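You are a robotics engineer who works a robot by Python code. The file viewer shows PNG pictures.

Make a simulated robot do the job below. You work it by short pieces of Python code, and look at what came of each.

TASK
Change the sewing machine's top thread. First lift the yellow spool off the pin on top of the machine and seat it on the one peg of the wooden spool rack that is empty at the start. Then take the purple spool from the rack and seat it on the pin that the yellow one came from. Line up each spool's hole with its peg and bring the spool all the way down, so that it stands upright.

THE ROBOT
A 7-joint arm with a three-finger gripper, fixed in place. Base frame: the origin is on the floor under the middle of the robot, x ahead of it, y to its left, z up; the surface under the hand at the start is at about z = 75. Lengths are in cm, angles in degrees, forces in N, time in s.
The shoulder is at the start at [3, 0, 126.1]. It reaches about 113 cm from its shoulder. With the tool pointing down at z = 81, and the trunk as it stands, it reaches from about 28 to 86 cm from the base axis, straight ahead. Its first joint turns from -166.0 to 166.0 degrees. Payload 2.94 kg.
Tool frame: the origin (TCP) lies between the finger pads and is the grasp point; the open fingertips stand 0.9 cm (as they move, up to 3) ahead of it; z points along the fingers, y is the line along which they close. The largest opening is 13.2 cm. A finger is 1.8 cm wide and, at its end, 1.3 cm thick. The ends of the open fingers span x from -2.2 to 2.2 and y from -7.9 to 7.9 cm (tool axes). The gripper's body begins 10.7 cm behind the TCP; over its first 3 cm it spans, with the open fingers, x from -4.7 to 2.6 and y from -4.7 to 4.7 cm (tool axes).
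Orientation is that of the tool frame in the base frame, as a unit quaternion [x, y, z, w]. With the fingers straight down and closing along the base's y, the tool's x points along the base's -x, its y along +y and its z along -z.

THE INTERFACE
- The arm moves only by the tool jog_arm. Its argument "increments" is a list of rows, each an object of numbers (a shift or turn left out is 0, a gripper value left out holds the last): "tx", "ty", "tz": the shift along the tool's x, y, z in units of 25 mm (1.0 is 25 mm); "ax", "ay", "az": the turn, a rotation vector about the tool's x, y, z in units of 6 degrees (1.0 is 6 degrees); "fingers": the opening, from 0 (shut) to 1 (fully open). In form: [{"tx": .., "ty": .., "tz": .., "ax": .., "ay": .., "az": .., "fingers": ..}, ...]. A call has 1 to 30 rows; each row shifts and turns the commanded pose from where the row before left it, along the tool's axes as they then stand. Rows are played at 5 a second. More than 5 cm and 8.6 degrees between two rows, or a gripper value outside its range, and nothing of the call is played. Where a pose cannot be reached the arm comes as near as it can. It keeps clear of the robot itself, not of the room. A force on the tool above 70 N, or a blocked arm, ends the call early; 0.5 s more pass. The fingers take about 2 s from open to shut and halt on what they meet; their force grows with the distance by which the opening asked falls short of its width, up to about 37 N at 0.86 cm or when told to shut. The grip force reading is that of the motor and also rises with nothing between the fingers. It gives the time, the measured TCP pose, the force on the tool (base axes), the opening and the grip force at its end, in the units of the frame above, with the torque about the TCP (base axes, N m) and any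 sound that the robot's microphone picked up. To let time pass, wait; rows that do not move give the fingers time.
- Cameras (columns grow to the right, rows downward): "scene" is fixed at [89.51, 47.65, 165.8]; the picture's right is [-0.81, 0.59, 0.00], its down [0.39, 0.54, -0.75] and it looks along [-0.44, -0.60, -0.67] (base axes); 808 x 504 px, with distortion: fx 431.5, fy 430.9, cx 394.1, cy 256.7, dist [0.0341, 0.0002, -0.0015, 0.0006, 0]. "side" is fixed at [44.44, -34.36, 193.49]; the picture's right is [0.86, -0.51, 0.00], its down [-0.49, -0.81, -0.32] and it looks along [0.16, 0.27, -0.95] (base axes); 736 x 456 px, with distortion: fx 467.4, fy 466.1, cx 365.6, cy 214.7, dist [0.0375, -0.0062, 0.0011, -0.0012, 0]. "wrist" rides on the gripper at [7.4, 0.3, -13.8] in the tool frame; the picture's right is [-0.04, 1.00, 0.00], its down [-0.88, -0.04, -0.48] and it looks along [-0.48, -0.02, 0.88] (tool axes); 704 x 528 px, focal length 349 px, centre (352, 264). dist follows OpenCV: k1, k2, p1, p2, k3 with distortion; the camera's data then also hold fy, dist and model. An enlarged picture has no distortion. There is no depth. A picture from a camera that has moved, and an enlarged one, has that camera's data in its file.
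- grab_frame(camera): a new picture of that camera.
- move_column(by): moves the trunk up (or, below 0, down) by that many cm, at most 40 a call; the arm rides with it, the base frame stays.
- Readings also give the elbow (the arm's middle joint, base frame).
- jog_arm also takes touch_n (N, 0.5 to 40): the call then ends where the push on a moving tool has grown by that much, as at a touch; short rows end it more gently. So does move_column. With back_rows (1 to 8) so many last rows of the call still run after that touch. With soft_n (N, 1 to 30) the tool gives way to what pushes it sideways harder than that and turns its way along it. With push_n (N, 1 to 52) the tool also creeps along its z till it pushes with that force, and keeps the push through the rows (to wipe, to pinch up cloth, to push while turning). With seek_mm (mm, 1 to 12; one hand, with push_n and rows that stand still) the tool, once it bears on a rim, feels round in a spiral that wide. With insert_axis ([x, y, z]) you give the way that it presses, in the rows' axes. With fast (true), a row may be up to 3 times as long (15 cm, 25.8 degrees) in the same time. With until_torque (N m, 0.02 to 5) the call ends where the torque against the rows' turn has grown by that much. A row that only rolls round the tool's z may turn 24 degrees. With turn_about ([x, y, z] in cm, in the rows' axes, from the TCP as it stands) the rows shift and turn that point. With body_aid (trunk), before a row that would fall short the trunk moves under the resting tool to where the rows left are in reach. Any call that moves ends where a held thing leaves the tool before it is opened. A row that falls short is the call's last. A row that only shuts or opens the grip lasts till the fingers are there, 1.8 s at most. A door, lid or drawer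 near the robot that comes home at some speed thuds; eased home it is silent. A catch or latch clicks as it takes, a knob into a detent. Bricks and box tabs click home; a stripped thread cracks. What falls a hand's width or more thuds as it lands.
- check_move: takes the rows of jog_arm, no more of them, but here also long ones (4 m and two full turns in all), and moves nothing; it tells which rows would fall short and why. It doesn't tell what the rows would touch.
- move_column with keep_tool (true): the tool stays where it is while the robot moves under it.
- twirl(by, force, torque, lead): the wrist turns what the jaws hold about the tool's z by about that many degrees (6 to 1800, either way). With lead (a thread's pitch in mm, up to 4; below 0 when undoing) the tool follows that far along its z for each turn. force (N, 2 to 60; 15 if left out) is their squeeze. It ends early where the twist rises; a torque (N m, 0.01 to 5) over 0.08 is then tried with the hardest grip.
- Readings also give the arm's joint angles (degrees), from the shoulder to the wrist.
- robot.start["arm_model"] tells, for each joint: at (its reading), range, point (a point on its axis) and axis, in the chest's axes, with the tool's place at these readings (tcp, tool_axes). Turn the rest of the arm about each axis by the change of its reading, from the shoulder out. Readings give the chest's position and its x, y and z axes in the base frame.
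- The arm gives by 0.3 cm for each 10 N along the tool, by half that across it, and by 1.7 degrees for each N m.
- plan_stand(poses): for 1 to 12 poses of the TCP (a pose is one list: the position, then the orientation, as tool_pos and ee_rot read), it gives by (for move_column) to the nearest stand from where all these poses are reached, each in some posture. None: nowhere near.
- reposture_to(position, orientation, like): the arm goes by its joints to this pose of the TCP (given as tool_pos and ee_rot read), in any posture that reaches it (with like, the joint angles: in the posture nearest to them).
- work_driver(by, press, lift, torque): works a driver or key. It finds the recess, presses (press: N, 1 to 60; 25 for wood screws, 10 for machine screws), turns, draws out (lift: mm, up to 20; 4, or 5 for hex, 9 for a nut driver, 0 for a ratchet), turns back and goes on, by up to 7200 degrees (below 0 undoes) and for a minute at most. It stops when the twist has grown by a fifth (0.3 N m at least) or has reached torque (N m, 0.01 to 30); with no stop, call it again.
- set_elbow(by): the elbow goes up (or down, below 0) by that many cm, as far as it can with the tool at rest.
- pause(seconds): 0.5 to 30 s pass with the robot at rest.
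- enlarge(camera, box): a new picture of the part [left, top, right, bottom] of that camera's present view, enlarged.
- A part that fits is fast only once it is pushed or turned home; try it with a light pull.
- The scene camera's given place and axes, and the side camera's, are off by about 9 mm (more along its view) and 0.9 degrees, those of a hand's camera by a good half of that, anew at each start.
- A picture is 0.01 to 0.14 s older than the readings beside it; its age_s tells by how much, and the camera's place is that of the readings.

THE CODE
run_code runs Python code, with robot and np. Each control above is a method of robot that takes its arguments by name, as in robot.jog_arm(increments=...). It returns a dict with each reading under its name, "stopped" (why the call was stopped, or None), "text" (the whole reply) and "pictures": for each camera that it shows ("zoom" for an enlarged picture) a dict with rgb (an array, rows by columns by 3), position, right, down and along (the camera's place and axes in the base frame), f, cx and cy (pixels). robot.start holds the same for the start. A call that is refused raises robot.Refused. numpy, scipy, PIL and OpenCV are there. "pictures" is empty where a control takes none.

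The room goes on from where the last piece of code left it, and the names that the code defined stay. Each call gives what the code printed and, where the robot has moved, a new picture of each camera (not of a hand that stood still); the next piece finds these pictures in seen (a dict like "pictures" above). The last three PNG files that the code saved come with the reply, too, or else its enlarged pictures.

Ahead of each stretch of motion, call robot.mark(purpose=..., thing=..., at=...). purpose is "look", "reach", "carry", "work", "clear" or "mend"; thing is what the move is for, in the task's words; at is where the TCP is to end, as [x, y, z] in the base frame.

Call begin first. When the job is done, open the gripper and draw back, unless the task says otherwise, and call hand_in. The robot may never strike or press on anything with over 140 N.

Request:
begin()

```text
The code runs in /workdir/runs/start0.
time_s: 0.0
tool_pos: [57.07, 14.42, 136.84]
ee_rot: [-0.001, 1.0, -0.001, 0.0]
ft_force: [-0.9, 0.0, -0.2]
torque: [-0.05, 0.03, 0.01]
finger_gap: 13.2
finger_force: 0.1
joint angles: [-14.9, 10.4, 5.2, 86.3, 0.0, 77.9, 14.9]
elbow: [16.38, 3.64, 168.5]
trunk travel left (down, up): [-32.5, 21.5]
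chest position: [0.52, 0.19, 126.02]
chest axes: [[1.0, -0.0002, -0.0041], [0.0002, 1.0, -0.0019], [0.0041, 0.0019, 1.0]]
at 0 s; pictures: scene, wrist, side
```

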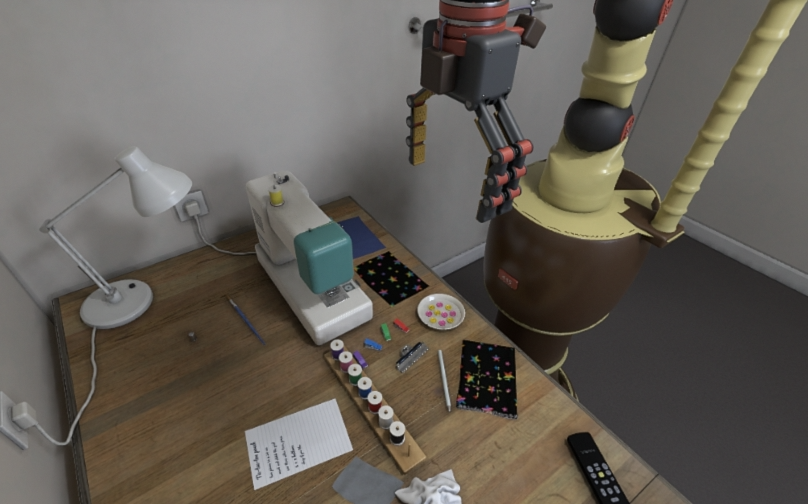

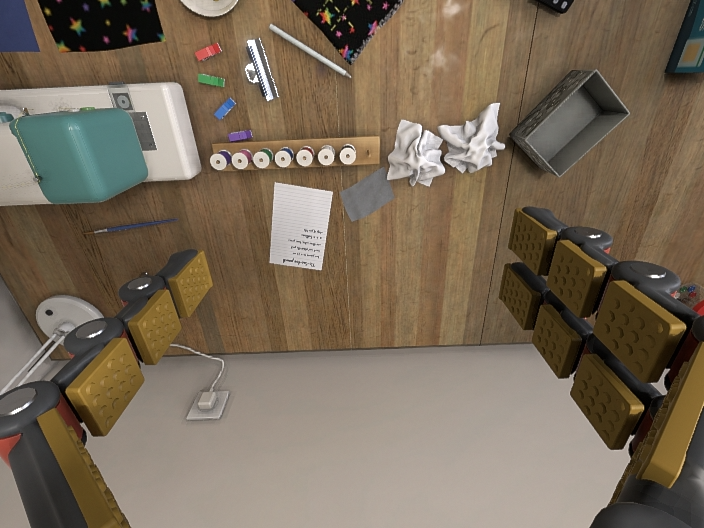

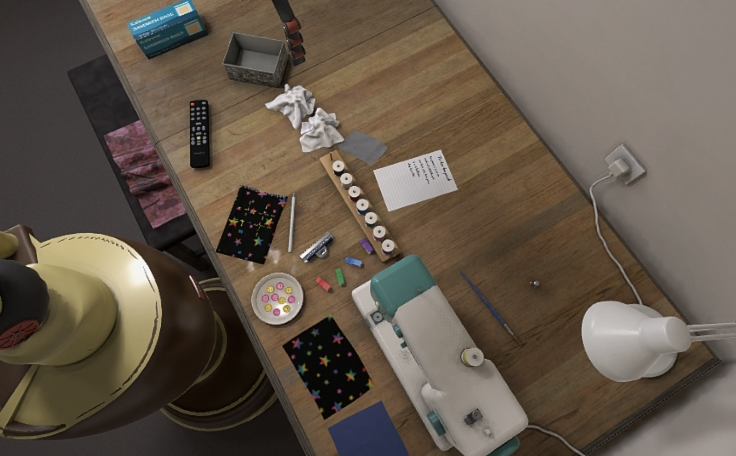

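```python
from PIL import Image
import json
print({k:v for k,v in robot.start.items() if k not in('pictures',)})
for c,p in robot.start['pictures'].items():
    print(c,{k:v for k,v in p.items() if k!='rgb'})
Z={}
Z['sc_rack']=robot.enlarge(camera='scene',box=[300,325,450,480])['pictures']['zoom']
Z['sc_y']=robot.enlarge(camera='scene',box=[230,160,330,230])['pictures']['zoom']
Z['sd_rack']=robot.enlarge(camera='side',box=[300,140,430,270])['pictures']['zoom']
for k,p in Z.items(): print(k,p['rgb'].shape,{k:v for k,v in p.items() if k!='rgb'})
```

```text
{'stopped': None, 'text': 'time_s: 0.0\ntool_pos: [57.07, 14.42, 136.84]\nee_rot: [-0.001, 1.0, -0.001, 0.0]\nft_force: [-0.9, 0.0, -0.2]\ntorque: [-0.05, 0.03, 0.01]\nfinger_gap: 13.2\nfinger_force: 0.1\njoint angles: [-14.9, 10.4, 5.2, 86.3, 0.0, 77.9, 14.9]\nelbow: [16.38, 3.64, 168.5]\ntrunk travel left (down, up): [-32.5, 21.5]\nchest position: [0.52, 0.19, 126.02]\nchest axes: [[1.0, -0.0002, -0.0041], [0.0002, 1.0, -0.0019], [0.0041, 0.0019, 1.0]]', 'time_s': 0.0, 'tool_pos': [57.07, 14.42, 136.84], 'ee_rot': [-0.001, 1.0, -0.001, 0.0], 'ft_force': [-0.9, 0.0, -0.2], 'torque': [-0.05, 0.03, 0.01], 'finger_gap': 13.2, 'finger_force': 0.1, 'joint angles': [-14.9, 10.4, 5.2, 86.3, 0.0, 77.9, 14.9], 'elbow': [16.38, 3.64, 168.5], 'trunk travel left (down, up)': [-32.5, 21.5], 'chest position': [0.52, 0.19, 126.02], 'chest axes': [[1.0, -0.0002, -0.0041], [0.0002, 1.0, -0.0019], [0.0041, 0.0019, 1.0]], 'arm_model': {'at': [-14.87, 10.42, 5.2, 86.28, 0.0, 77.92, 14.89], 'range': [[-164.0, 164.0], [-84.0, 118.0], [-26.0, 95.0], [2.0, 147.0], [-164.0, 164.0], [-115.0, 115.0], [-172.0, 172.0]], 'point': [[2.55, -0.21, -17.68], [2.48, -0.24, 0.12], [6.3, 0.76, 22.13], [15.91, 3.29, 42.59], [29.22, 6.83, 43.99], [55.79, 13.89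, 38.32], [55.84, 13.91, 31.32]], 'axis': [[0.0041, 0.0019, -1.0], [-0.2567, 0.9665, 0.0008], [-0.2567, 0.9665, 0.0008], [-0.2567, 0.9665, 0.0008], [0.9466, 0.2516, -0.2019], [-0.2567, 0.9665, 0.0008], [0.0071, 0.0027, -1.0]], 'slides': [False, False, False, False, False, False, False], 'tcp': [55.98, 13.96, 11.52], 'tool_axes': [[-1.0, 0.0002, -0.0071], [0.0002, 1.0, 0.0027], [0.0071, 0.0027, -1.0]]}}
scene {'position': array([ 89.51,  47.65, 165.8 ]), 'right': array([-0.8085,  0.5885,  0.    ]), 'down': array([ 0.3916,  0.538 , -0.7465]), 'along': array([-0.4393, -0.6035, -0.6654]), 'f': 431.5, 'cx': 394.1, 'cy': 256.7, 'fy': 430.9, 'dist': array([ 0.0341,  0.0002, -0.0015,  0.0006,  0.    ]), 'model': 'radial', 'age_s': 0.089}
wrist {'position': array([ 49.86,  14.81, 150.62]), 'right': array([ 0.0436,  0.999 , -0.0012]), 'down': array([ 0.879 , -0.0378,  0.4753]), 'along': array([ 0.4748, -0.0218, -0.8798]), 'f': 349.4, 'cx': 352.0, 'cy': 264.0, 'age_s': 0.034}
side {'position': array([ 44.44, -34.36, 193.49]), 'right': array([ 0.8576, -0.5144,  0.    ]), 'down': array([-0.4877, -0.8132, -0.3175]), 'along': array([ 0.1633,  0.2723, -0.9482]), 'f': 467.4, 'cx': 365.6, 'cy': 214.7, 'fy': 466.1, 'dist': array([ 0.0375, -0.0062,  0.0011, -0.0012,  0.    ]), 'model': 'radial', 'age_s': 0.106}
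sc_rack (507, 808, 3) {'position': array([ 89.51,  47.65, 165.8 ]), 'right': array([-0.8085,  0.5885,  0.    ]), 'down': array([ 0.3916,  0.538 , -0.7465]), 'along': array([-0.4393, -0.6035, -0.6654]), 'f': 1421.1, 'cx': 466.7, 'cy': -225.1, 'age_s': 0.089}
sc_y (507, 808, 3) {'position': array([ 89.51,  47.65, 165.8 ]), 'right': array([-0.8085,  0.5885,  0.    ]), 'down': array([ 0.3916,  0.538 , -0.7465]), 'along': array([-0.4393, -0.6035, -0.6654]), 'f': 3122.4, 'cx': 1226.2, 'cy': 698.2, 'age_s': 0.089}
sd_rack (454, 736, 3) {'position': array([ 44.44, -34.36, 193.49]), 'right': array([ 0.8576, -0.5144,  0.    ]), 'down': array([-0.4877, -0.8132, -0.3175]), 'along': array([ 0.1633,  0.2723, -0.9482]), 'f': 1631.0, 'cx': 369.8, 'cy': 261.1, 'age_s': 0.106}
at 0 s; pictures: 002_zoom.png, 003_zoom.png, 004_zoom.png
```

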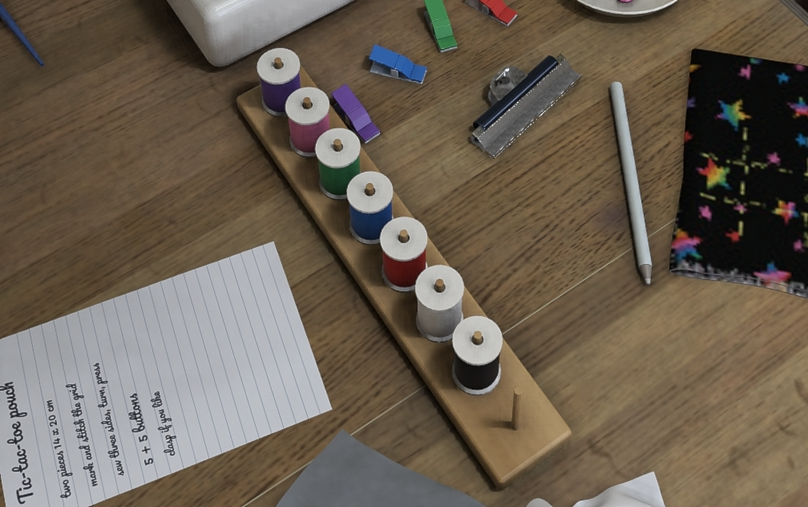

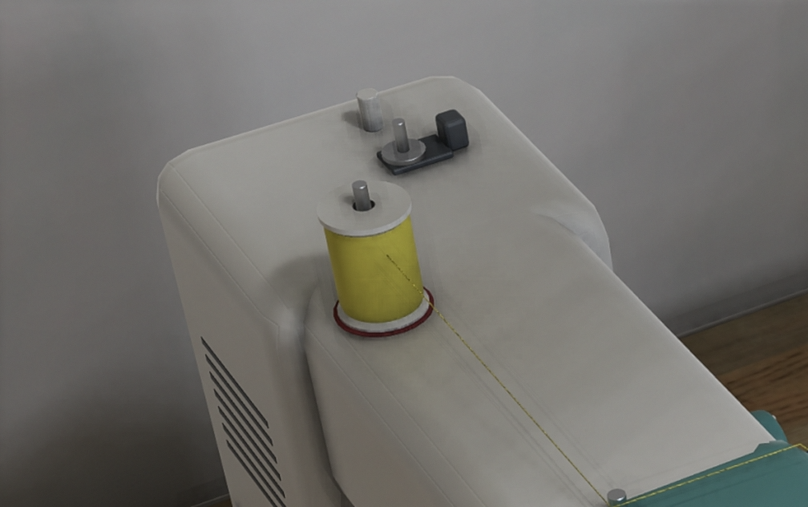

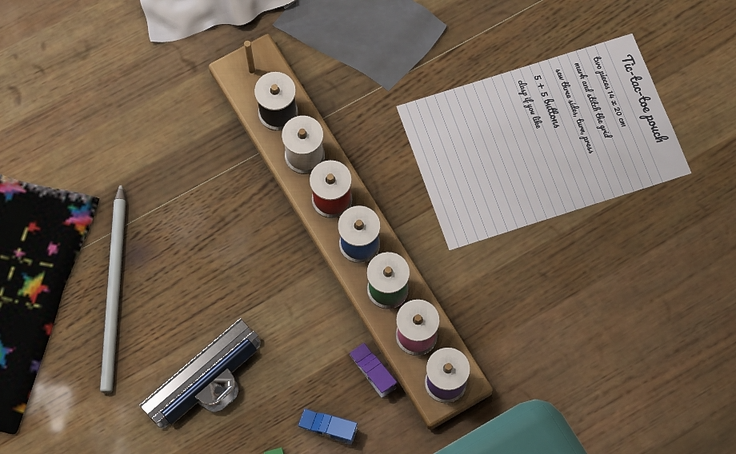

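```python
Z['sd_y']=robot.enlarge(camera='side',box=[410,320,530,396])['pictures']['zoom']
Z['wr_rack']=robot.enlarge(camera='wrist',box=[195,90,395,220])['pictures']['zoom']
Z['sc_mach']=robot.enlarge(camera='scene',box=[220,160,400,360])['pictures']['zoom']
for k,p in Z.items(): print(k,p['rgb'].shape,p['f'],p['cx'],p['cy'])
import os; print(os.listdir('.'))
```

```text
sc_rack (507, 808, 3) 1421.1 466.7 -225.1
sc_y (507, 808, 3) 3122.4 1226.2 698.2
sd_rack (454, 736, 3) 1631.0 369.8 261.1
sd_y (454, 736, 3) 2805.6 -255.5 -629.6
wr_rack (528, 704, 3) 1229.9 552.6 647.7
sc_mach (507, 808, 3) 1093.4 616.0 244.6
['now.json', '.link', '.new', '.mark', '.shown', 'printed.txt', 'pics']
at 0 s; pictures: 005_zoom.png, 006_zoom.png, 007_zoom.png
```

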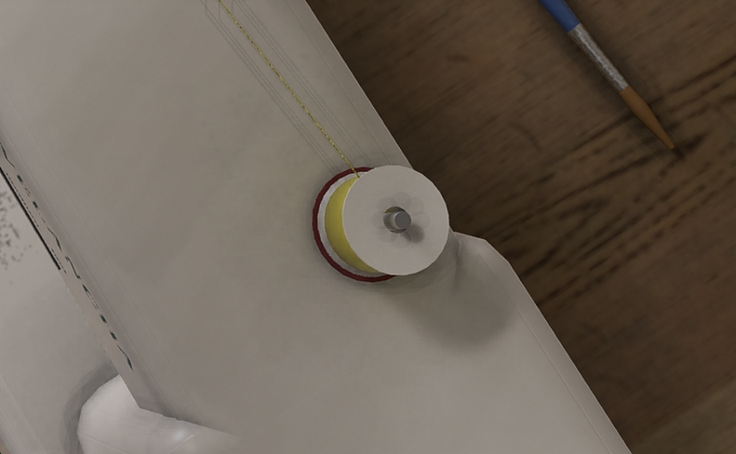

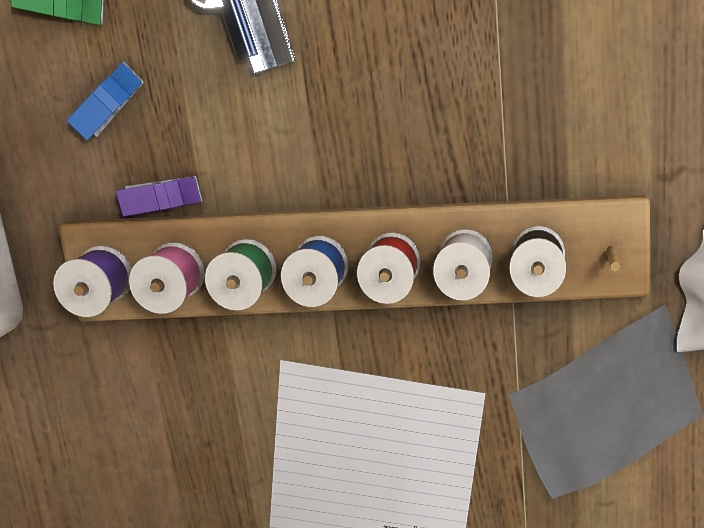

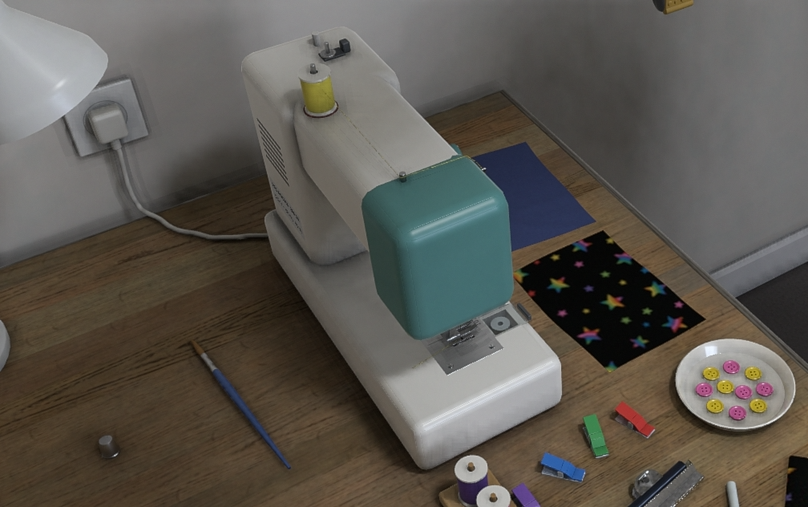

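```python
def ray(p,u,v):
    d=p['along']+p['right']*(u-p['cx'])/p['f']+p['down']*(v-p['cy'])/p.get('fy',p['f'])
    return np.array(p['position'],float),d/np.linalg.norm(d)
def tri(obs):
    A=np.zeros((3,3));b=np.zeros(3);R=[ray(*o) for o in obs]
    for o,d in R:
        M=np.eye(3)-np.outer(d,d);A+=M;b+=M@o
    X=np.linalg.solve(A,b)
    return X,[round(float(np.linalg.norm(np.cross(X-o,d))),2) for o,d in R]
def proj(p,X):
    r=np.array(X)-p['position'];z=r@p['along']
    return np.array([p['cx']+p['f']*(r@p['right'])/z,p['cy']+p.get('fy',p['f'])*(r@p['down'])/z])
def atz(p,u,v,z):
    o,d=ray(p,u,v);return o+d*(z-o[2])/d[2]
np.set_printoptions(precision=2,suppress=True)
sc=[(278,62),(308,102),(337,143),(370,187),(404,234),(439,283),(477,335),(518,393)]
sd=[(449,368),(418,320),(388,271),(359,224),(330,178),(302,133),(274,88),(247,43)]
wr=[(79,290),(155,286),(231,283),(308,280),(384,276),(461,273),(538,270),(615,266)]
for a,b,c in zip(sc,sd,wr):
    print(tri([(Z['sc_rack'],*a),(Z['sd_rack'],*b),(Z['wr_rack'],*c)]),tri([(Z['sc_rack'],*a),(Z['sd_rack'],*b)])[0])
print('empty base',tri([(Z['sc_rack'],515,427),(Z['sd_rack'],252,70),(Z['wr_rack'],610,251)]))
print('pin top',tri([(Z['sc_y'],359,184),(Z['sd_y'],402,220)]))
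print('yellow top',tri([(Z['sc_y'],364,206),(Z['sd_y'],396,220)]))
print('yellow base',tri([(Z['sc_y'],383,308),(Z['sd_y'],369,224)]))
print('rack corners',tri([(Z['sc_rack'],237,98),(Z['sd_rack'],493,393)]),tri([(Z['sc_rack'],571,433),(Z['sd_rack'],209,65),(Z['wr_rack'],649,198)]))
print('paper',tri([(Z['sc_rack'],274,242),(Z['sd_rack'],449,249),(Z['wr_rack'],281,360)]),tri([(Z['sc_rack'],331,409),(Z['sd_rack'],397,106),(Z['wr_rack'],485,393)]))
```

```text
(array([ 63.79, -11.83,  81.62]), [0.51, 0.63, 0.27]) [ 63.92 -11.71  81.64]
(array([63.79, -7.65, 81.47]), [0.5, 0.62, 0.28]) [63.92 -7.53 81.51]
(array([63.87, -3.45, 81.53]), [0.39, 0.59, 0.32]) [64.03 -3.34 81.63]
(array([63.92,  0.76, 81.46]), [0.39, 0.61, 0.31]) [64.08  0.86 81.6 ]
(array([63.95,  4.96, 81.34]), [0.35, 0.61, 0.36]) [64.14  5.07 81.51]
(array([64.02,  9.16, 81.26]), [0.28, 0.59, 0.37]) [64.22  9.23 81.48]
(array([64.07, 13.39, 81.25]), [0.23, 0.57, 0.39]) [64.29 13.45 81.49]
(array([64.15, 17.7 , 81.09]), [0.22, 0.62, 0.49]) [64.42 17.79 81.4 ]
empty base (array([64.2 , 17.63, 76.4 ]), [0.23, 0.6, 0.47])
pin top (array([ 61.14, -41.62, 109.57]), [0.76, 0.76])
yellow top (array([ 61.16, -41.6 , 108.73]), [0.77, 0.77])
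yellow base (array([ 61.24, -41.64, 104.62]), [0.77, 0.77])
rack corners (array([ 66.57, -14.03,  76.82]), [0.53, 0.53]) (array([61.49, 19.9 , 76.1 ]), [0.19, 0.66, 0.55])
paper (array([69.84, -2.75, 75.6 ]), [0.33, 0.58, 0.35]) (array([72.68,  9.54, 75.3 ]), [0.17, 0.58, 0.44])
at 0 s; pictures: none, as the robot has not moved
```

```python
from scipy.spatial.transform import Rotation as Rot, Slerp
import cv2
S=robot.start['pictures']
print('lamp head',tri([(S['scene'],160,190),(S['side'],615,340)]))
print('lamp neck',tri([(S['scene'],128,152),(S['side'],682,330)]))
print('guide on head',tri([(Z['sc_mach'],402,175),(S['side'],421,292)]))
print('head top front',tri([(Z['sc_mach'],452,212),(S['side'],398,270),(S['wrist'],66,155)]))
print('bed corner',tri([(Z['sc_mach'],424,440),(S['wrist'],192,176)]))
state={'p':np.array(robot.start['tool_pos']),'q':np.array(robot.start['ee_rot'])}
LOG=[]
def upd(r):
    state['p']=np.array(r['tool_pos']);state['q']=np.array(r['ee_rot']);state['r']=r
    LOG.append({k:v for k,v in r.items() if k!='pictures'})
    print(r['text'])
    return r
RA=Rot.from_matrix(np.array([[0,1,0],[1,0,0],[0,0,-1.]]).T)  # tool x=+y, y=+x, z=down
def rows_from(poses,p0=None,R0=None,fing=None):
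    p=state['p'].copy() if p0 is None else np.array(p0,float)
    R=Rot.from_quat(state['q']) if R0 is None else R0
    rows=[]
    for i,(pp,RR) in enumerate(poses):
        t=R.inv().apply(np.array(pp)-p)/2.5
        a=np.degrees((R.inv()*RR).as_rotvec())/6
        row=dict(tx=float(t[0]),ty=float(t[1]),tz=float(t[2]),ax=float(a[0]),ay=float(a[1]),az=float(a[2]))
        if fing is not None and fing[i] is not None: row['fingers']=float(fing[i])
        rows.append(row);p=np.array(pp,float);R=RR
    return rows
def ease(n):
    t=np.arange(1,n+1)/n
    v=np.minimum(1,np.minimum((np.arange(n)+0.7)/3,(n-np.arange(n)-0.3)/3))
    return np.cumsum(v)/v.sum()
def bez(P,n,R1=None):
    P=[state['p']]+[np.array(x,float) for x in P]
    ts=np.linspace(0,1,400)
    from math import comb
    m=len(P)-1
    C=sum(np.outer(comb(m,i)*ts**i*(1-ts)**(m-i),P[i]) for i in range(m+1))
    L=np.r_[0,np.cumsum(np.linalg.norm(np.diff(C,axis=0),axis=1))]
    s=ease(n)
    R0=Rot.from_quat(state['q']);R1=R0 if R1 is None else R1
    sl=Slerp([0,1],Rot.concatenate([R0,R1]))
    return [(np.array([np.interp(x*L[-1],L,C[:,k]) for k in range(3)]),sl(min(x,1))) for x in s]
poses=bez([[60,-35,136],[61.2,-41.6,123]],18,RA)
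rows=rows_from(poses)
print(max(np.linalg.norm([r['tx'],r['ty'],r['tz']])*2.5 for r in rows),max(np.linalg.norm([r['ax'],r['ay'],r['az']])*6 for r in rows))
print(robot.check_move(increments=rows)['text'])
chk=rows_from([([61.2,-41.6,123],RA),([61.2,-41.6,107],RA),([61.2,-41.6,118],RA),([64.2,-5,118],RA),([64.2,17.7,92],RA),([64.2,17.7,79],RA),([64.2,17.7,90],RA),([63.8,-11.8,90],RA),([63.8,-11.8,79],RA),([63.8,-11.8,118],RA),([61.2,-41.6,118],RA)])
print(robot.check_move(increments=chk)['text'])
```

```text
lamp head (array([ 83.41, -51.92, 111.35]), [0.04, 0.04])
lamp neck (array([ 86.92, -53.32, 121.85]), [0.89, 0.89])
guide on head (array([ 59.99, -27.2 , 104.8 ]), [0.84, 0.84])
head top front (array([ 58.07, -21.6 , 104.19]), [1.08, 1.29, 1.14])
bed corner (array([ 65.72, -17.15,  81.71]), [0.45, 0.45])
3.8739298899717016 5.851600565066065
every row is in reach
every row is in reach
at 0 s; pictures: scene, wrist, side
```

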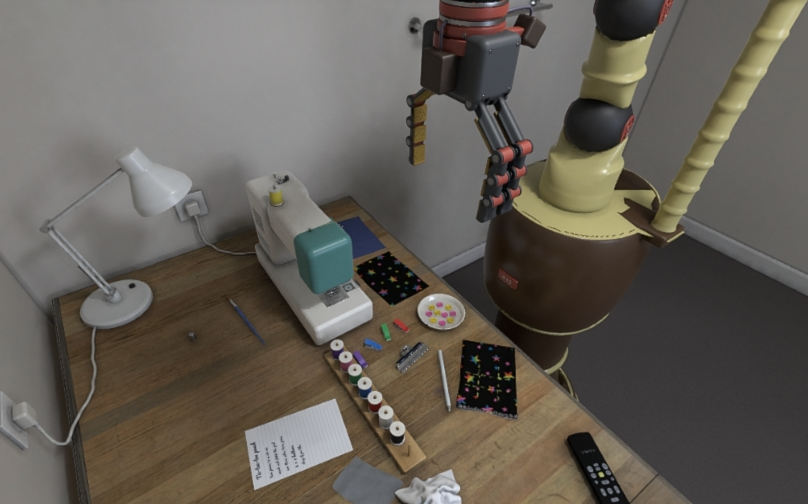

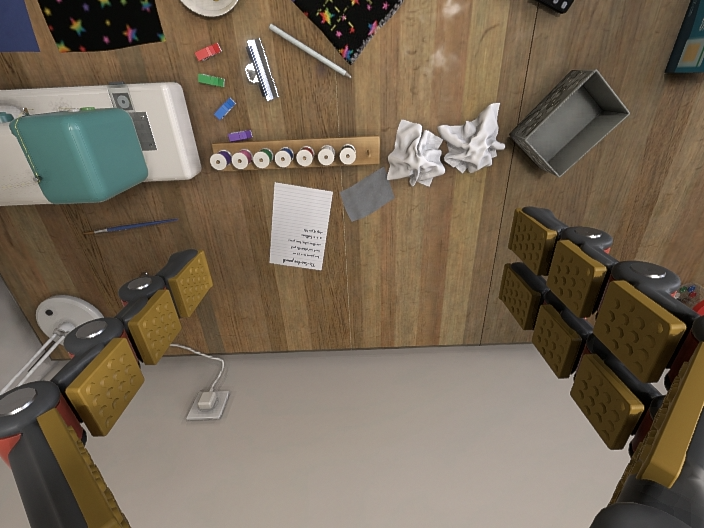

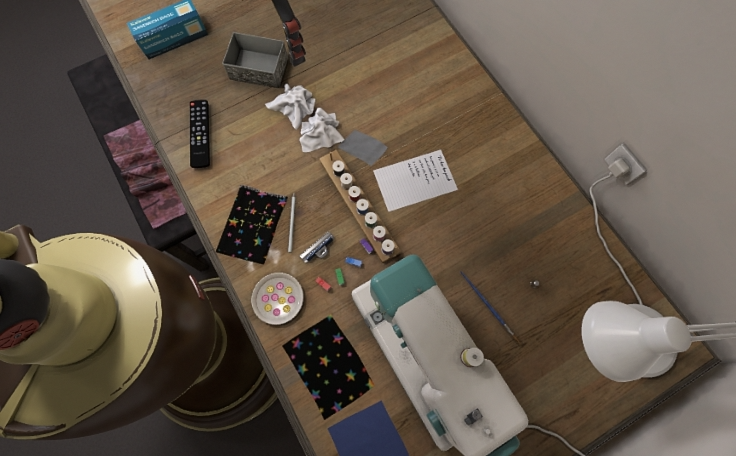

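```python
VIEWS={}
def snap(name,boxes,cam='wrist'):
    out=[]
    for b in boxes:
        out.append(robot.enlarge(camera=cam,box=list(b))['pictures']['zoom'])
    VIEWS[name]=dict(p=state['p'].copy(),q=state['q'].copy(),tiles=out,cam=cam)
    return out
tiles9=[(x,y,x+264,y+198) for y in (0,165,330) for x in (0,220,440)]
snap('w0',tiles9[:6]);
snap('w0r',[(200,115,320,205),(280,110,400,200)]);
snap('sc0',[(300,325,435,409),(350,400,485,484),(210,155,345,239)],'scene');
snap('sd0',[(290,140,413,216),(330,195,453,271),(410,320,533,396),(420,375,543,451)],'side');
robot.mark(purpose='reach',thing='yellow spool',at=[61.2,-41.6,119])
poses=bez([[60.5,-38,136],[61.2,-41.6,119]],19,RA)
f=np.linspace(1,0.5,19)
r=upd(robot.jog_arm(increments=rows_from(poses,fing=f)))
```

```text
time_s: 5.0
tool_pos: [60.88, -41.56, 119.21]
ee_rot: [0.707, 0.707, 0.003, 0.0]
ft_force: [-0.5, 1.0, 0.5]
torque: [-0.05, -0.01, -0.01]
finger_gap: 6.58
finger_force: 0.0
joint angles: [35.9, 33.6, 9.8, 68.8, 0.4, 67.6, 54.0]
elbow: [27.89, -18.18, 158.42]
joints allow a turn about the tool's z of: [110.0, -220.0]
trunk travel left (down, up): [-32.5, 21.5]
chest position: [0.64, -0.28, 126.0]
chest axes: [[1.0, 0.0, -0.0048], [0.0, 1.0, 0.0021], [0.0048, -0.0021, 1.0]]
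at 5 s; pictures: scene, wrist, side, 023_zoom.png, 024_zoom.png, 025_zoom.png
```

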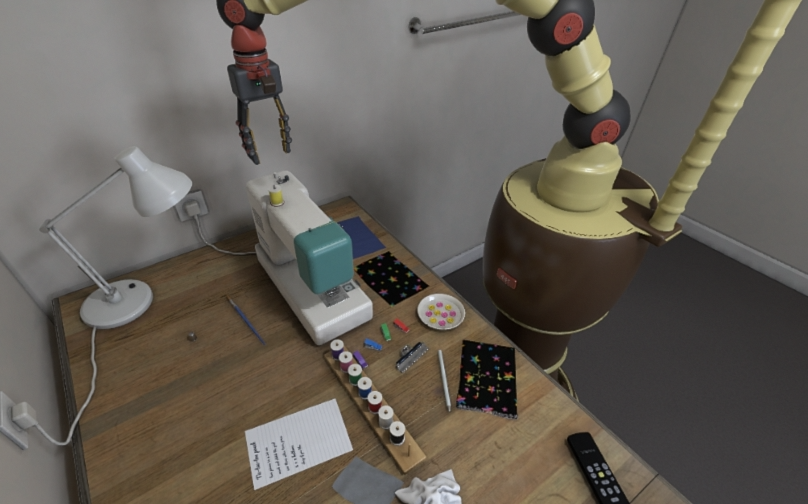

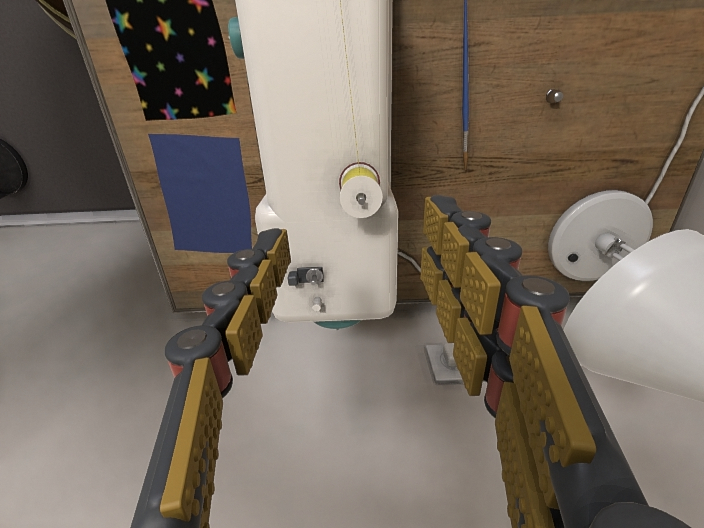

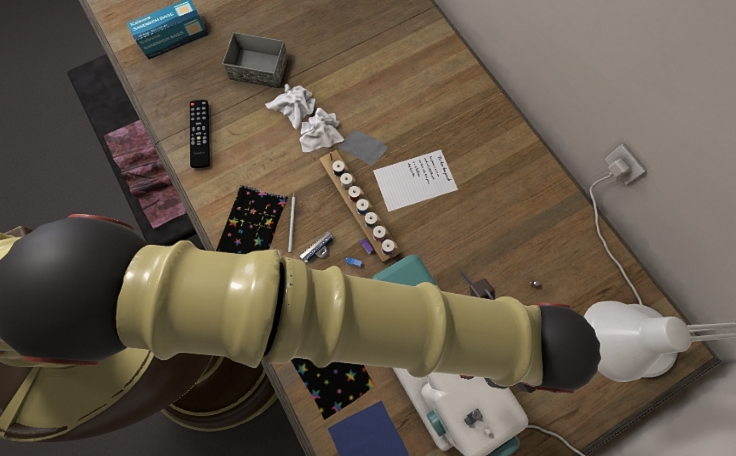

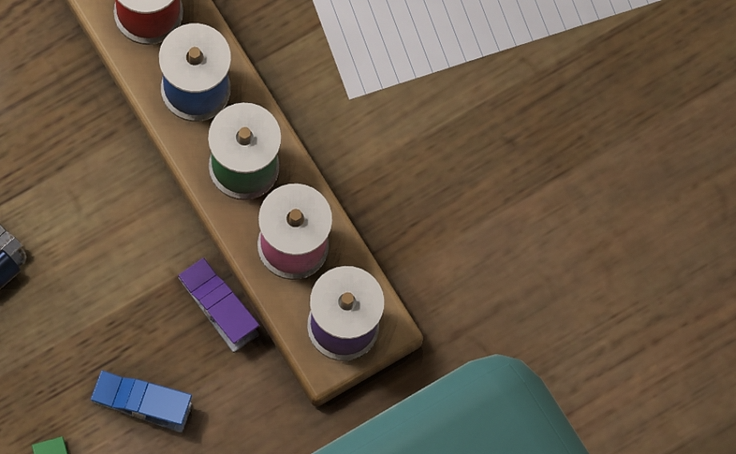

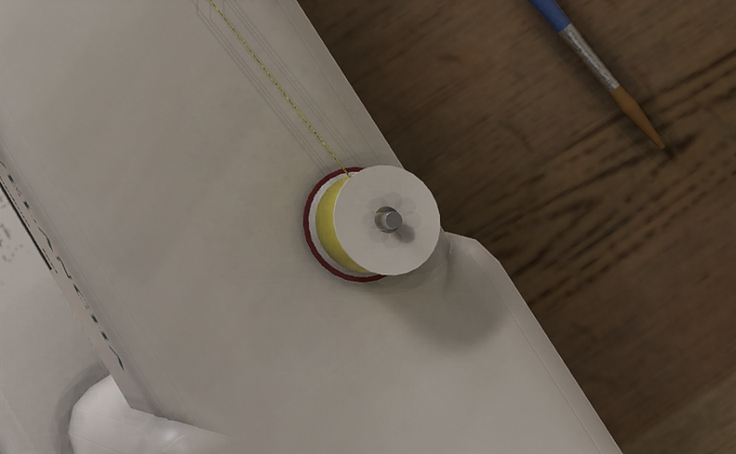

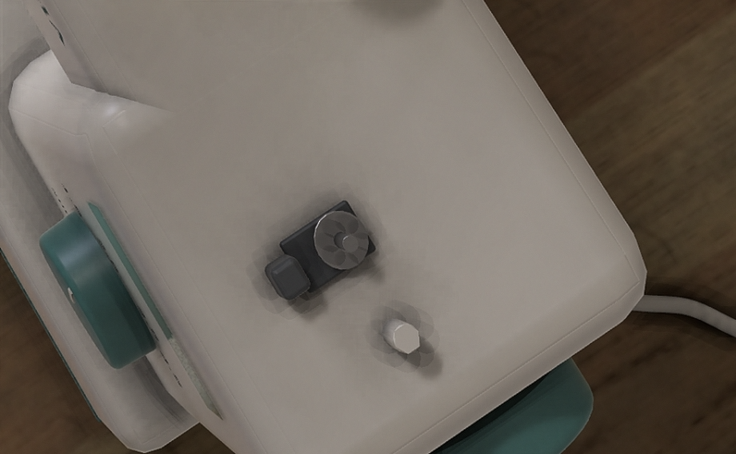

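```python
W1=seen['wrist'];print({k:v for k,v in W1.items() if k!='rgb'})
snap('w1',tiles9[:6]);
z=snap('w1z',[(302,146,420,234),(240,170,480,350)])
z2=snap('sc1',[(200,100,335,215)],'scene')
for p in z+z2: print(p['f'],p['cx'],p['cy'])
```

```text
{'position': array([ 61.27, -34.24, 132.96]), 'right': array([ 1.  , -0.04,  0.  ]), 'down': array([-0.04, -0.88,  0.47]), 'along': array([-0.02, -0.47, -0.88]), 'f': 349.4, 'cx': 352.0, 'cy': 264.0, 'age_s': 0.05}
2084.5 298.3 705.5
1024.9 328.5 275.7
1908.0 960.2 689.3
at 5 s; pictures: 034_zoom.png, 035_zoom.png, 036_zoom.png
```

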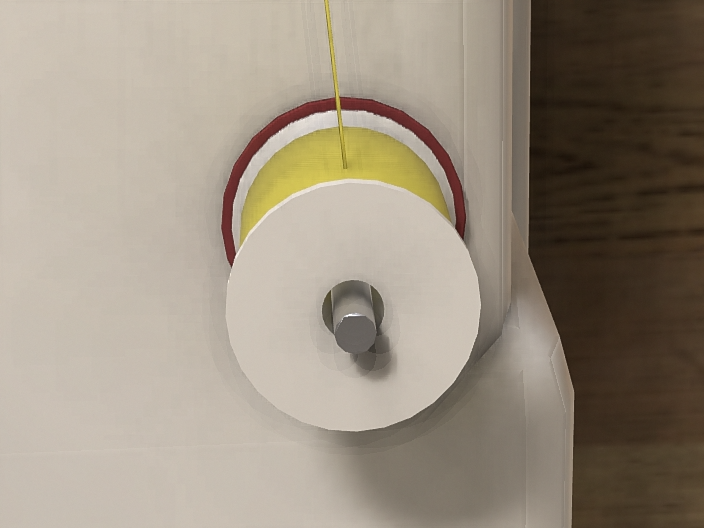

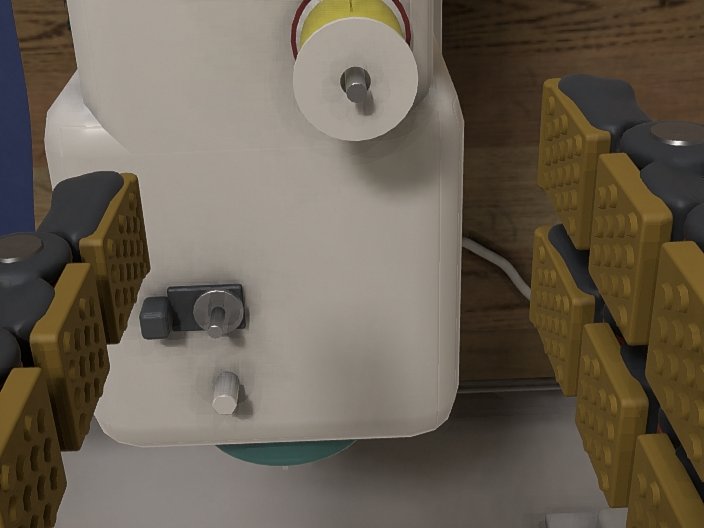

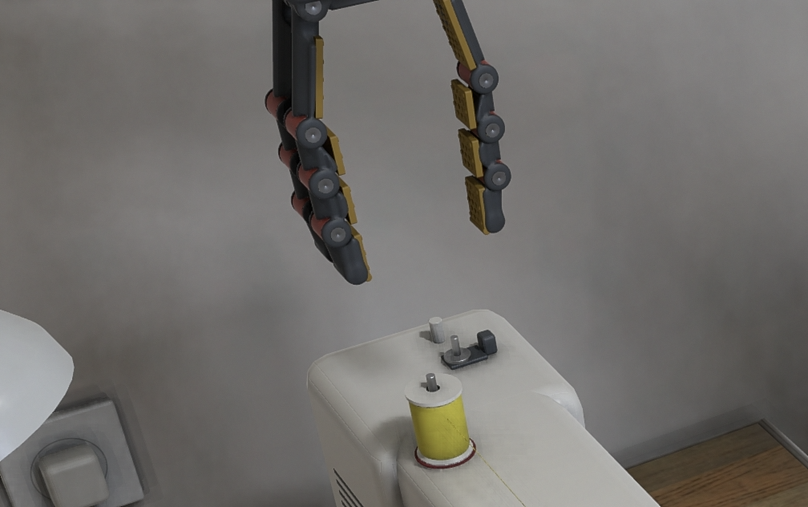

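```python
np.set_printoptions(precision=3,suppress=True)
w=VIEWS['w1z']['tiles'][0];w2=VIEWS['w1z']['tiles'][1]
print('pin top',tri([(w,355.5,334),(Z['sc_y'],359,184)]),tri([(w,355.5,334),(Z['sd_y'],402,220)]),tri([(w,355.5,334),(Z['sc_y'],359,184),(Z['sd_y'],402,220)]))
for zz in (108,108.7,109.4):
    a=atz(w,226,307,zz);b=atz(w,481,305,zz);print(zz,atz(w,353,310,zz),np.linalg.norm(a-b),np.linalg.norm(atz(w,322,310,zz)-atz(w,384,310,zz)),np.linalg.norm(atz(w,335,334,zz+.9)-atz(w,376,334,zz+.9)))
R=Rot.from_quat(state['q']);P=state['p']
def tool_ray(p,u,v,P=None,R=None):
    P=state['p'] if P is None else P;R=Rot.from_quat(state['q']) if R is None else R
    o,d=ray(p,u,v);return R.inv().apply(o-P),R.inv().apply(d)
print(tool_ray(w2,328.5,275.7))
for nm,(u,v),y in [('th tip top',(137,176),-3.29),('th tip bot',(150,270),-3.29),('th base top',(103,238),-3.29),('th base bot',(115,338),-3.29),('f1 tip top',(544,81),3.29),('f1 tip bot',(538,182),3.29),('f1 base top',(598,142),3.29),('f1 base bot',(587,250),3.29),('f2 tip top',(534,231),3.29),('f2 tip bot',(530,318),3.29),('f2 base bot',(565,394),3.29)]:
    o,d=tool_ray(w2,u,v);print(nm,o+d*(y-o[1])/d[1])
z=snap('w1f',[(230,205,348,293),(390,185,508,273),(390,235,508,323)])
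for p in z: print(p['f'],p['cx'],p['cy'])
```

```text
pin top (array([ 61.058, -41.599, 109.463]), [0.65, 0.65]) (array([ 61.732, -41.875, 109.706]), [0.11, 0.11]) (array([ 61.315, -41.693, 109.573]), [0.37, 0.94, 0.58])
108 [ 61.658 -42.05  108.   ] 3.139585197844432 0.7641143779985846 0.4898153229925938
108.7 [ 61.647 -41.831 108.7  ] 3.0515359334818144 0.7426848882309995 0.4755646693726955
109.4 [ 61.636 -41.612 109.4  ] 2.9634866691191895 0.7212553984634075 0.46131401575279685
(array([  7.378,   0.448, -13.717]), array([-0.474, -0.022,  0.88 ]))
th tip top [ 0.461 -3.29   3.138]
th tip bot [-1.41  -3.29   3.099]
th base top [ 0.676 -3.29   0.212]
th base bot [-0.94  -3.29  -0.053]
f1 tip top [2.769 3.29  0.443]
f1 tip bot [1.205 3.29  0.458]
f1 base top [ 3.082  3.29  -2.792]
f1 base bot [ 1.671  3.29  -2.711]
f2 tip top [0.345 3.29  0.551]
f2 tip bot [-1.173  3.29   0.476]
f2 base bot [-0.79   3.29  -2.194]
2084.5 727.9 353.5
2084.5 -226.7 472.8
2084.5 -226.7 174.5
at 5 s; pictures: 037_zoom.png, 038_zoom.png, 039_zoom.png
```

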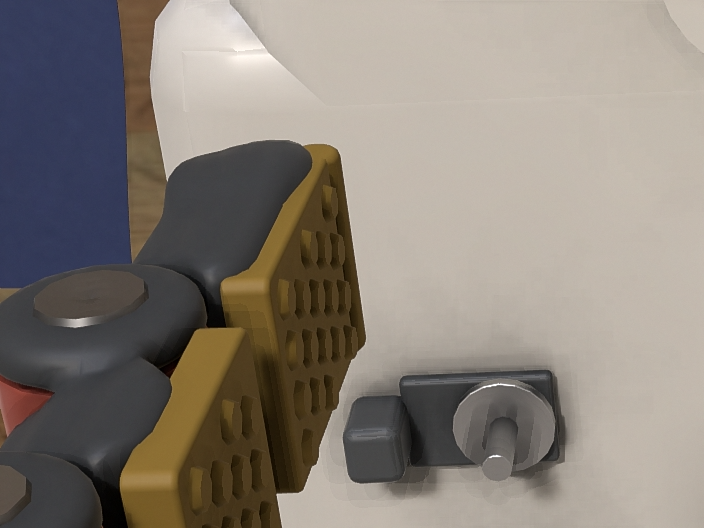

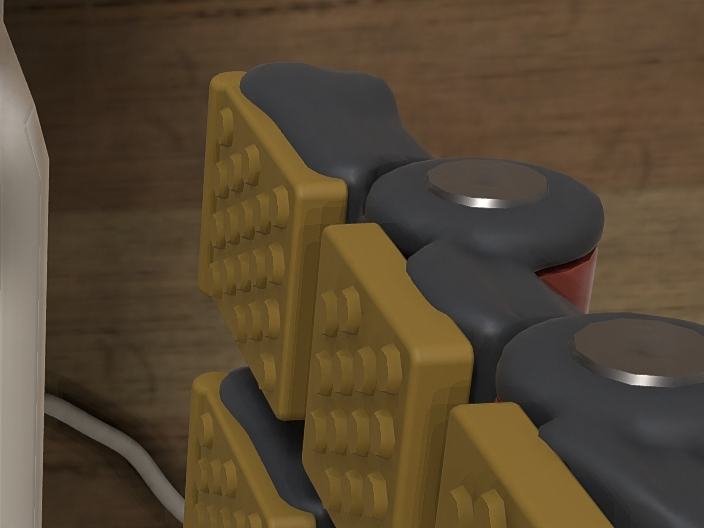

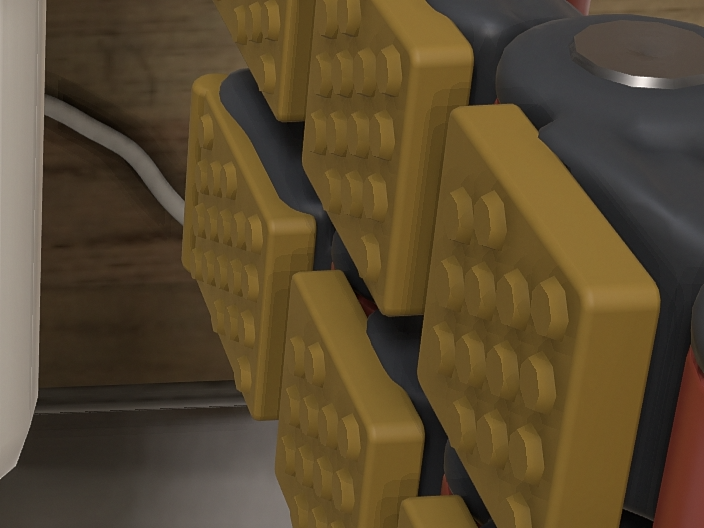

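```python
def line(p1,n,R1=RA):
    return bez([p1],n,R1)
robot.mark(purpose='reach',thing='yellow spool',at=[61.35,-41.9,107.6])
poses=line([61.35,-41.9,111],6)
r=upd(robot.jog_arm(increments=rows_from(poses,fing=np.linspace(0.48,0.38,6))))
snap('w2',tiles9[:6]);
z=snap('w2z',[(280,185,440,305)])
z2=snap('sc2',[(210,140,345,224)],'scene')
for p in z+z2: print(p['f'],p['cx'],p['cy'])
```

```text
time_s: 7.2
tool_pos: [61.38, -41.89, 110.9]
ee_rot: [0.707, 0.708, -0.001, -0.003]
ft_force: [0.8, 0.4, -1.0]
torque: [0.03, 0.02, 0.01]
finger_gap: 5.01
finger_force: 0.1
joint angles: [35.8, 37.1, 13.1, 69.5, 0.0, 60.3, 54.2]
elbow: [29.81, -19.55, 155.12]
joints allow a turn about the tool's z of: [110.0, -220.0]
trunk travel left (down, up): [-32.5, 21.5]
chest position: [0.68, -0.32, 125.99]
chest axes: [[1.0, 0.0, -0.0052], [0.0, 1.0, 0.0024], [0.0052, -0.0024, 1.0]]
1537.3 316.8 347.6
2600.3 1103.0 701.7
at 7 s; pictures: scene, wrist, side, 046_zoom.png, 047_zoom.png, 048_zoom.png
```

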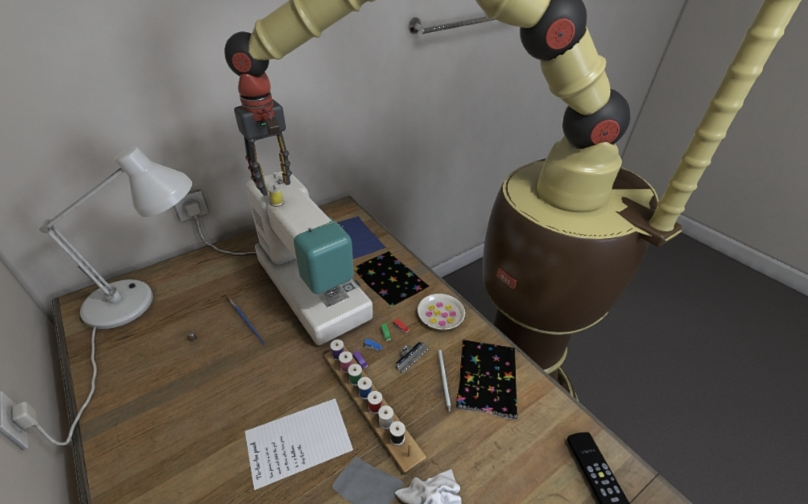

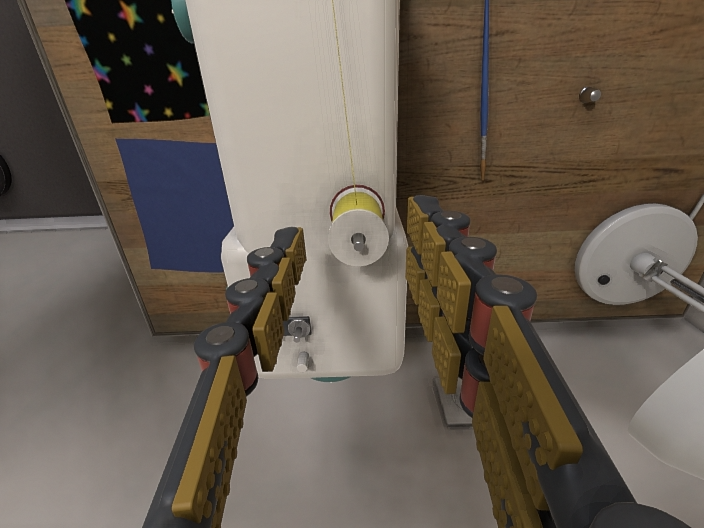

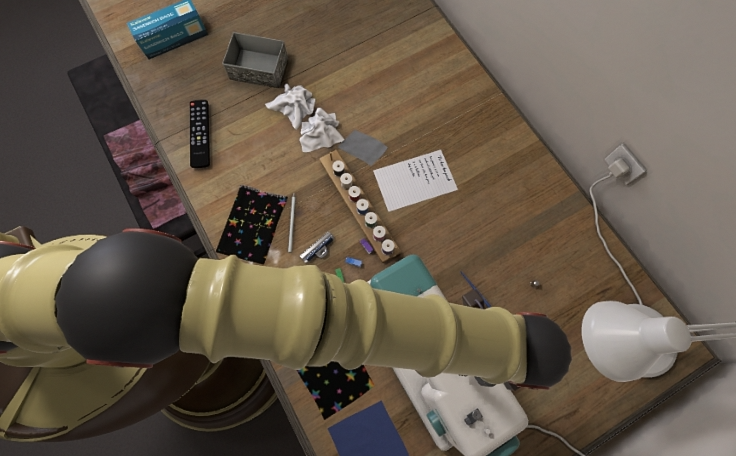

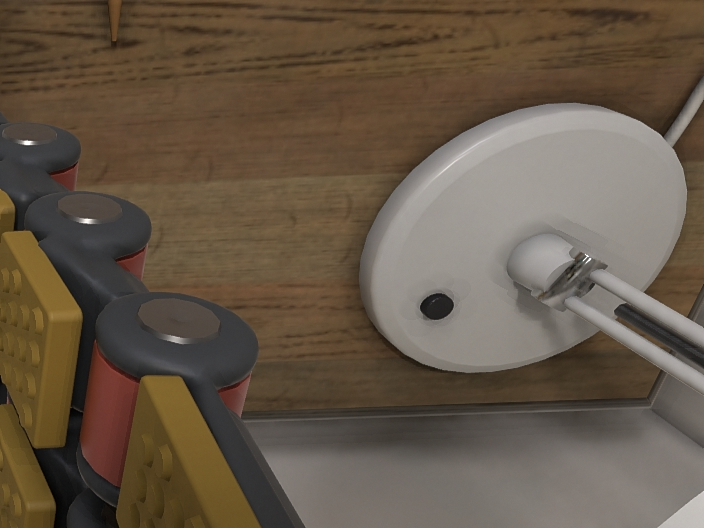

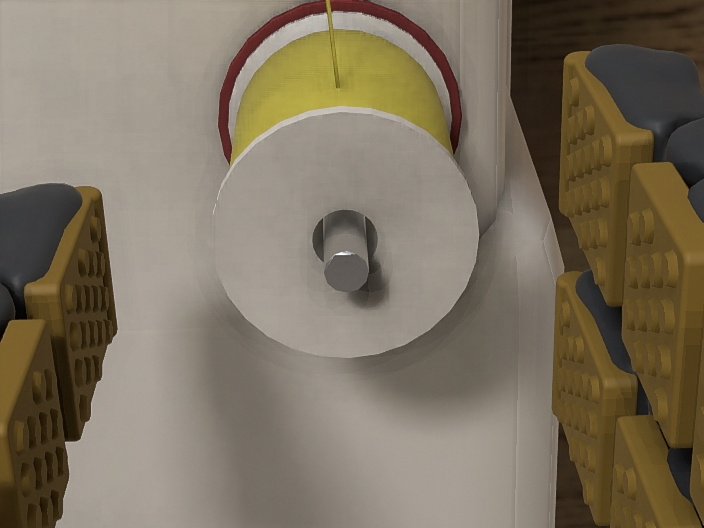

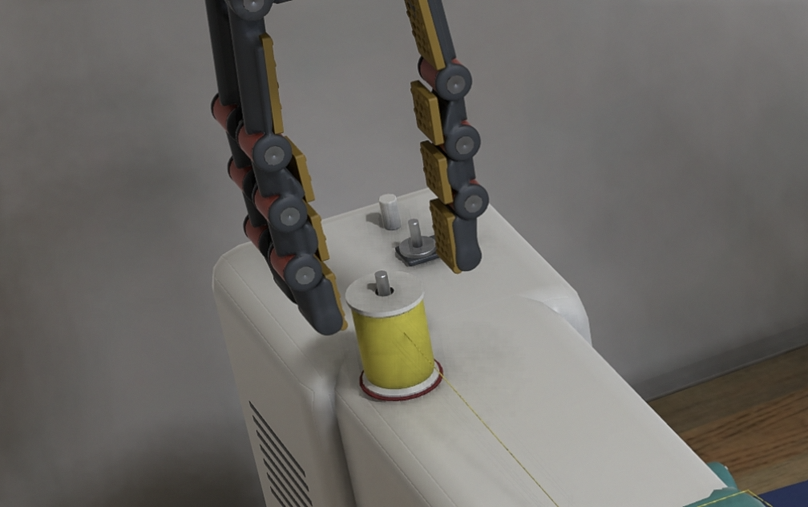

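```python
from scipy.optimize import least_squares
def camR(p): return np.stack([p['right'],p['down'],p['along']],1)
for n in ('w0','w1','w2'):
    v=VIEWS[n];Rr=Rot.from_quat(v['q']);t=v['tiles'][0]
    print(n,Rr.inv().apply(t['position']-v['p']),np.degrees((Rr.inv()*Rot.from_matrix(camR(t))).as_rotvec()))
sift=cv2.SIFT_create(nfeatures=3000,contrastThreshold=0.015)
def feats(name):
    v=VIEWS[name]
    if 'F' in v: return v['F']
    N=[];D=[]
    for t in v['tiles']:
        g=cv2.cvtColor(np.ascontiguousarray(t['rgb']).astype(np.uint8),cv2.COLOR_RGB2GRAY)
        k,d=sift.detectAndCompute(g,None)
        if d is None: continue
        xy=np.array([a.pt for a in k]);n=(xy-[t['cx'],t['cy']])/t['f']
        if N:
            from scipy.spatial import cKDTree
            dd,_=cKDTree(np.vstack(N)).query(n);m=dd>0.0012;n=n[m];d=d[m]
        N.append(n);D.append(d)
    v['F']=(np.vstack(N),np.vstack(D));return v['F']
def match(a,b,tol=0.012):
    (na,da),(nb,db)=feats(a),feats(b)
    ms=cv2.BFMatcher().knnMatch(da,db,k=2)
    ta,tb=VIEWS[a]['tiles'][0],VIEWS[b]['tiles'][0];out=[]
    for m,n in ms:
        if m.distance<0.7*n.distance:
            A,B=na[m.queryIdx],nb[m.trainIdx]
            if np.linalg.norm(A-B)<0.01: continue
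            X,e=tri([(ta,*(A*ta['f']+[ta['cx'],ta['cy']])),(tb,*(B*tb['f']+[tb['cx'],tb['cy']]))])
            if max(e)<tol*np.linalg.norm(X-ta['position']) and 72<X[2]<112: out.append((A,B,X))
    return out
M={}
for a,b in (('w1','w2'),('w0','w1'),('w0','w2')):
    M[a,b]=match(a,b);print(a,b,len(M[a,b]),np.percentile([m[2][2] for m in M[a,b]],[10,50,90]) if M[a,b] else None)
w=VIEWS['w1z']['tiles'][0];wb=VIEWS['w2z']['tiles'][0]
for zz in (108,108.7,109.4):
    print(zz,atz(w,353,310,zz),np.linalg.norm(atz(w,226,307,zz)-atz(w,481,305,zz)),atz(wb,345.5,239,zz),np.linalg.norm(atz(wb,213,236,zz)-atz(wb,479,234,zz)))
print(tri([(w,355.5,334),(wb,346,272.5)]))
```

```text
w0 [  7.209   0.377 -13.781] [-21.902 -22.854  90.546]
w1 [  7.378   0.448 -13.717] [-21.757 -22.895  90.431]
w2 [  7.398   0.394 -13.572] [-21.964 -22.832  90.506]
w1 w2 962 [73.27  75.866 78.371]
w0 w1 190 [76.445 76.801 76.999]
w0 w2 197 [76.527 77.039 77.668]
108 [ 61.658 -42.05  108.   ] 3.139585197844432 [ 61.786 -41.95  108.   ] 3.1159927326579497
108.7 [ 61.647 -41.831 108.7  ] 3.0515359334818144 [ 61.788 -41.635 108.7  ] 2.983718935637907
109.4 [ 61.636 -41.612 109.4  ] 2.9634866691191895 [ 61.791 -41.32  109.4  ] 2.8514451386178505
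(array([ 61.728, -42.338, 108.082]), [0.05, 0.05])
at 7 s; pictures: none, as the robot has not moved
```

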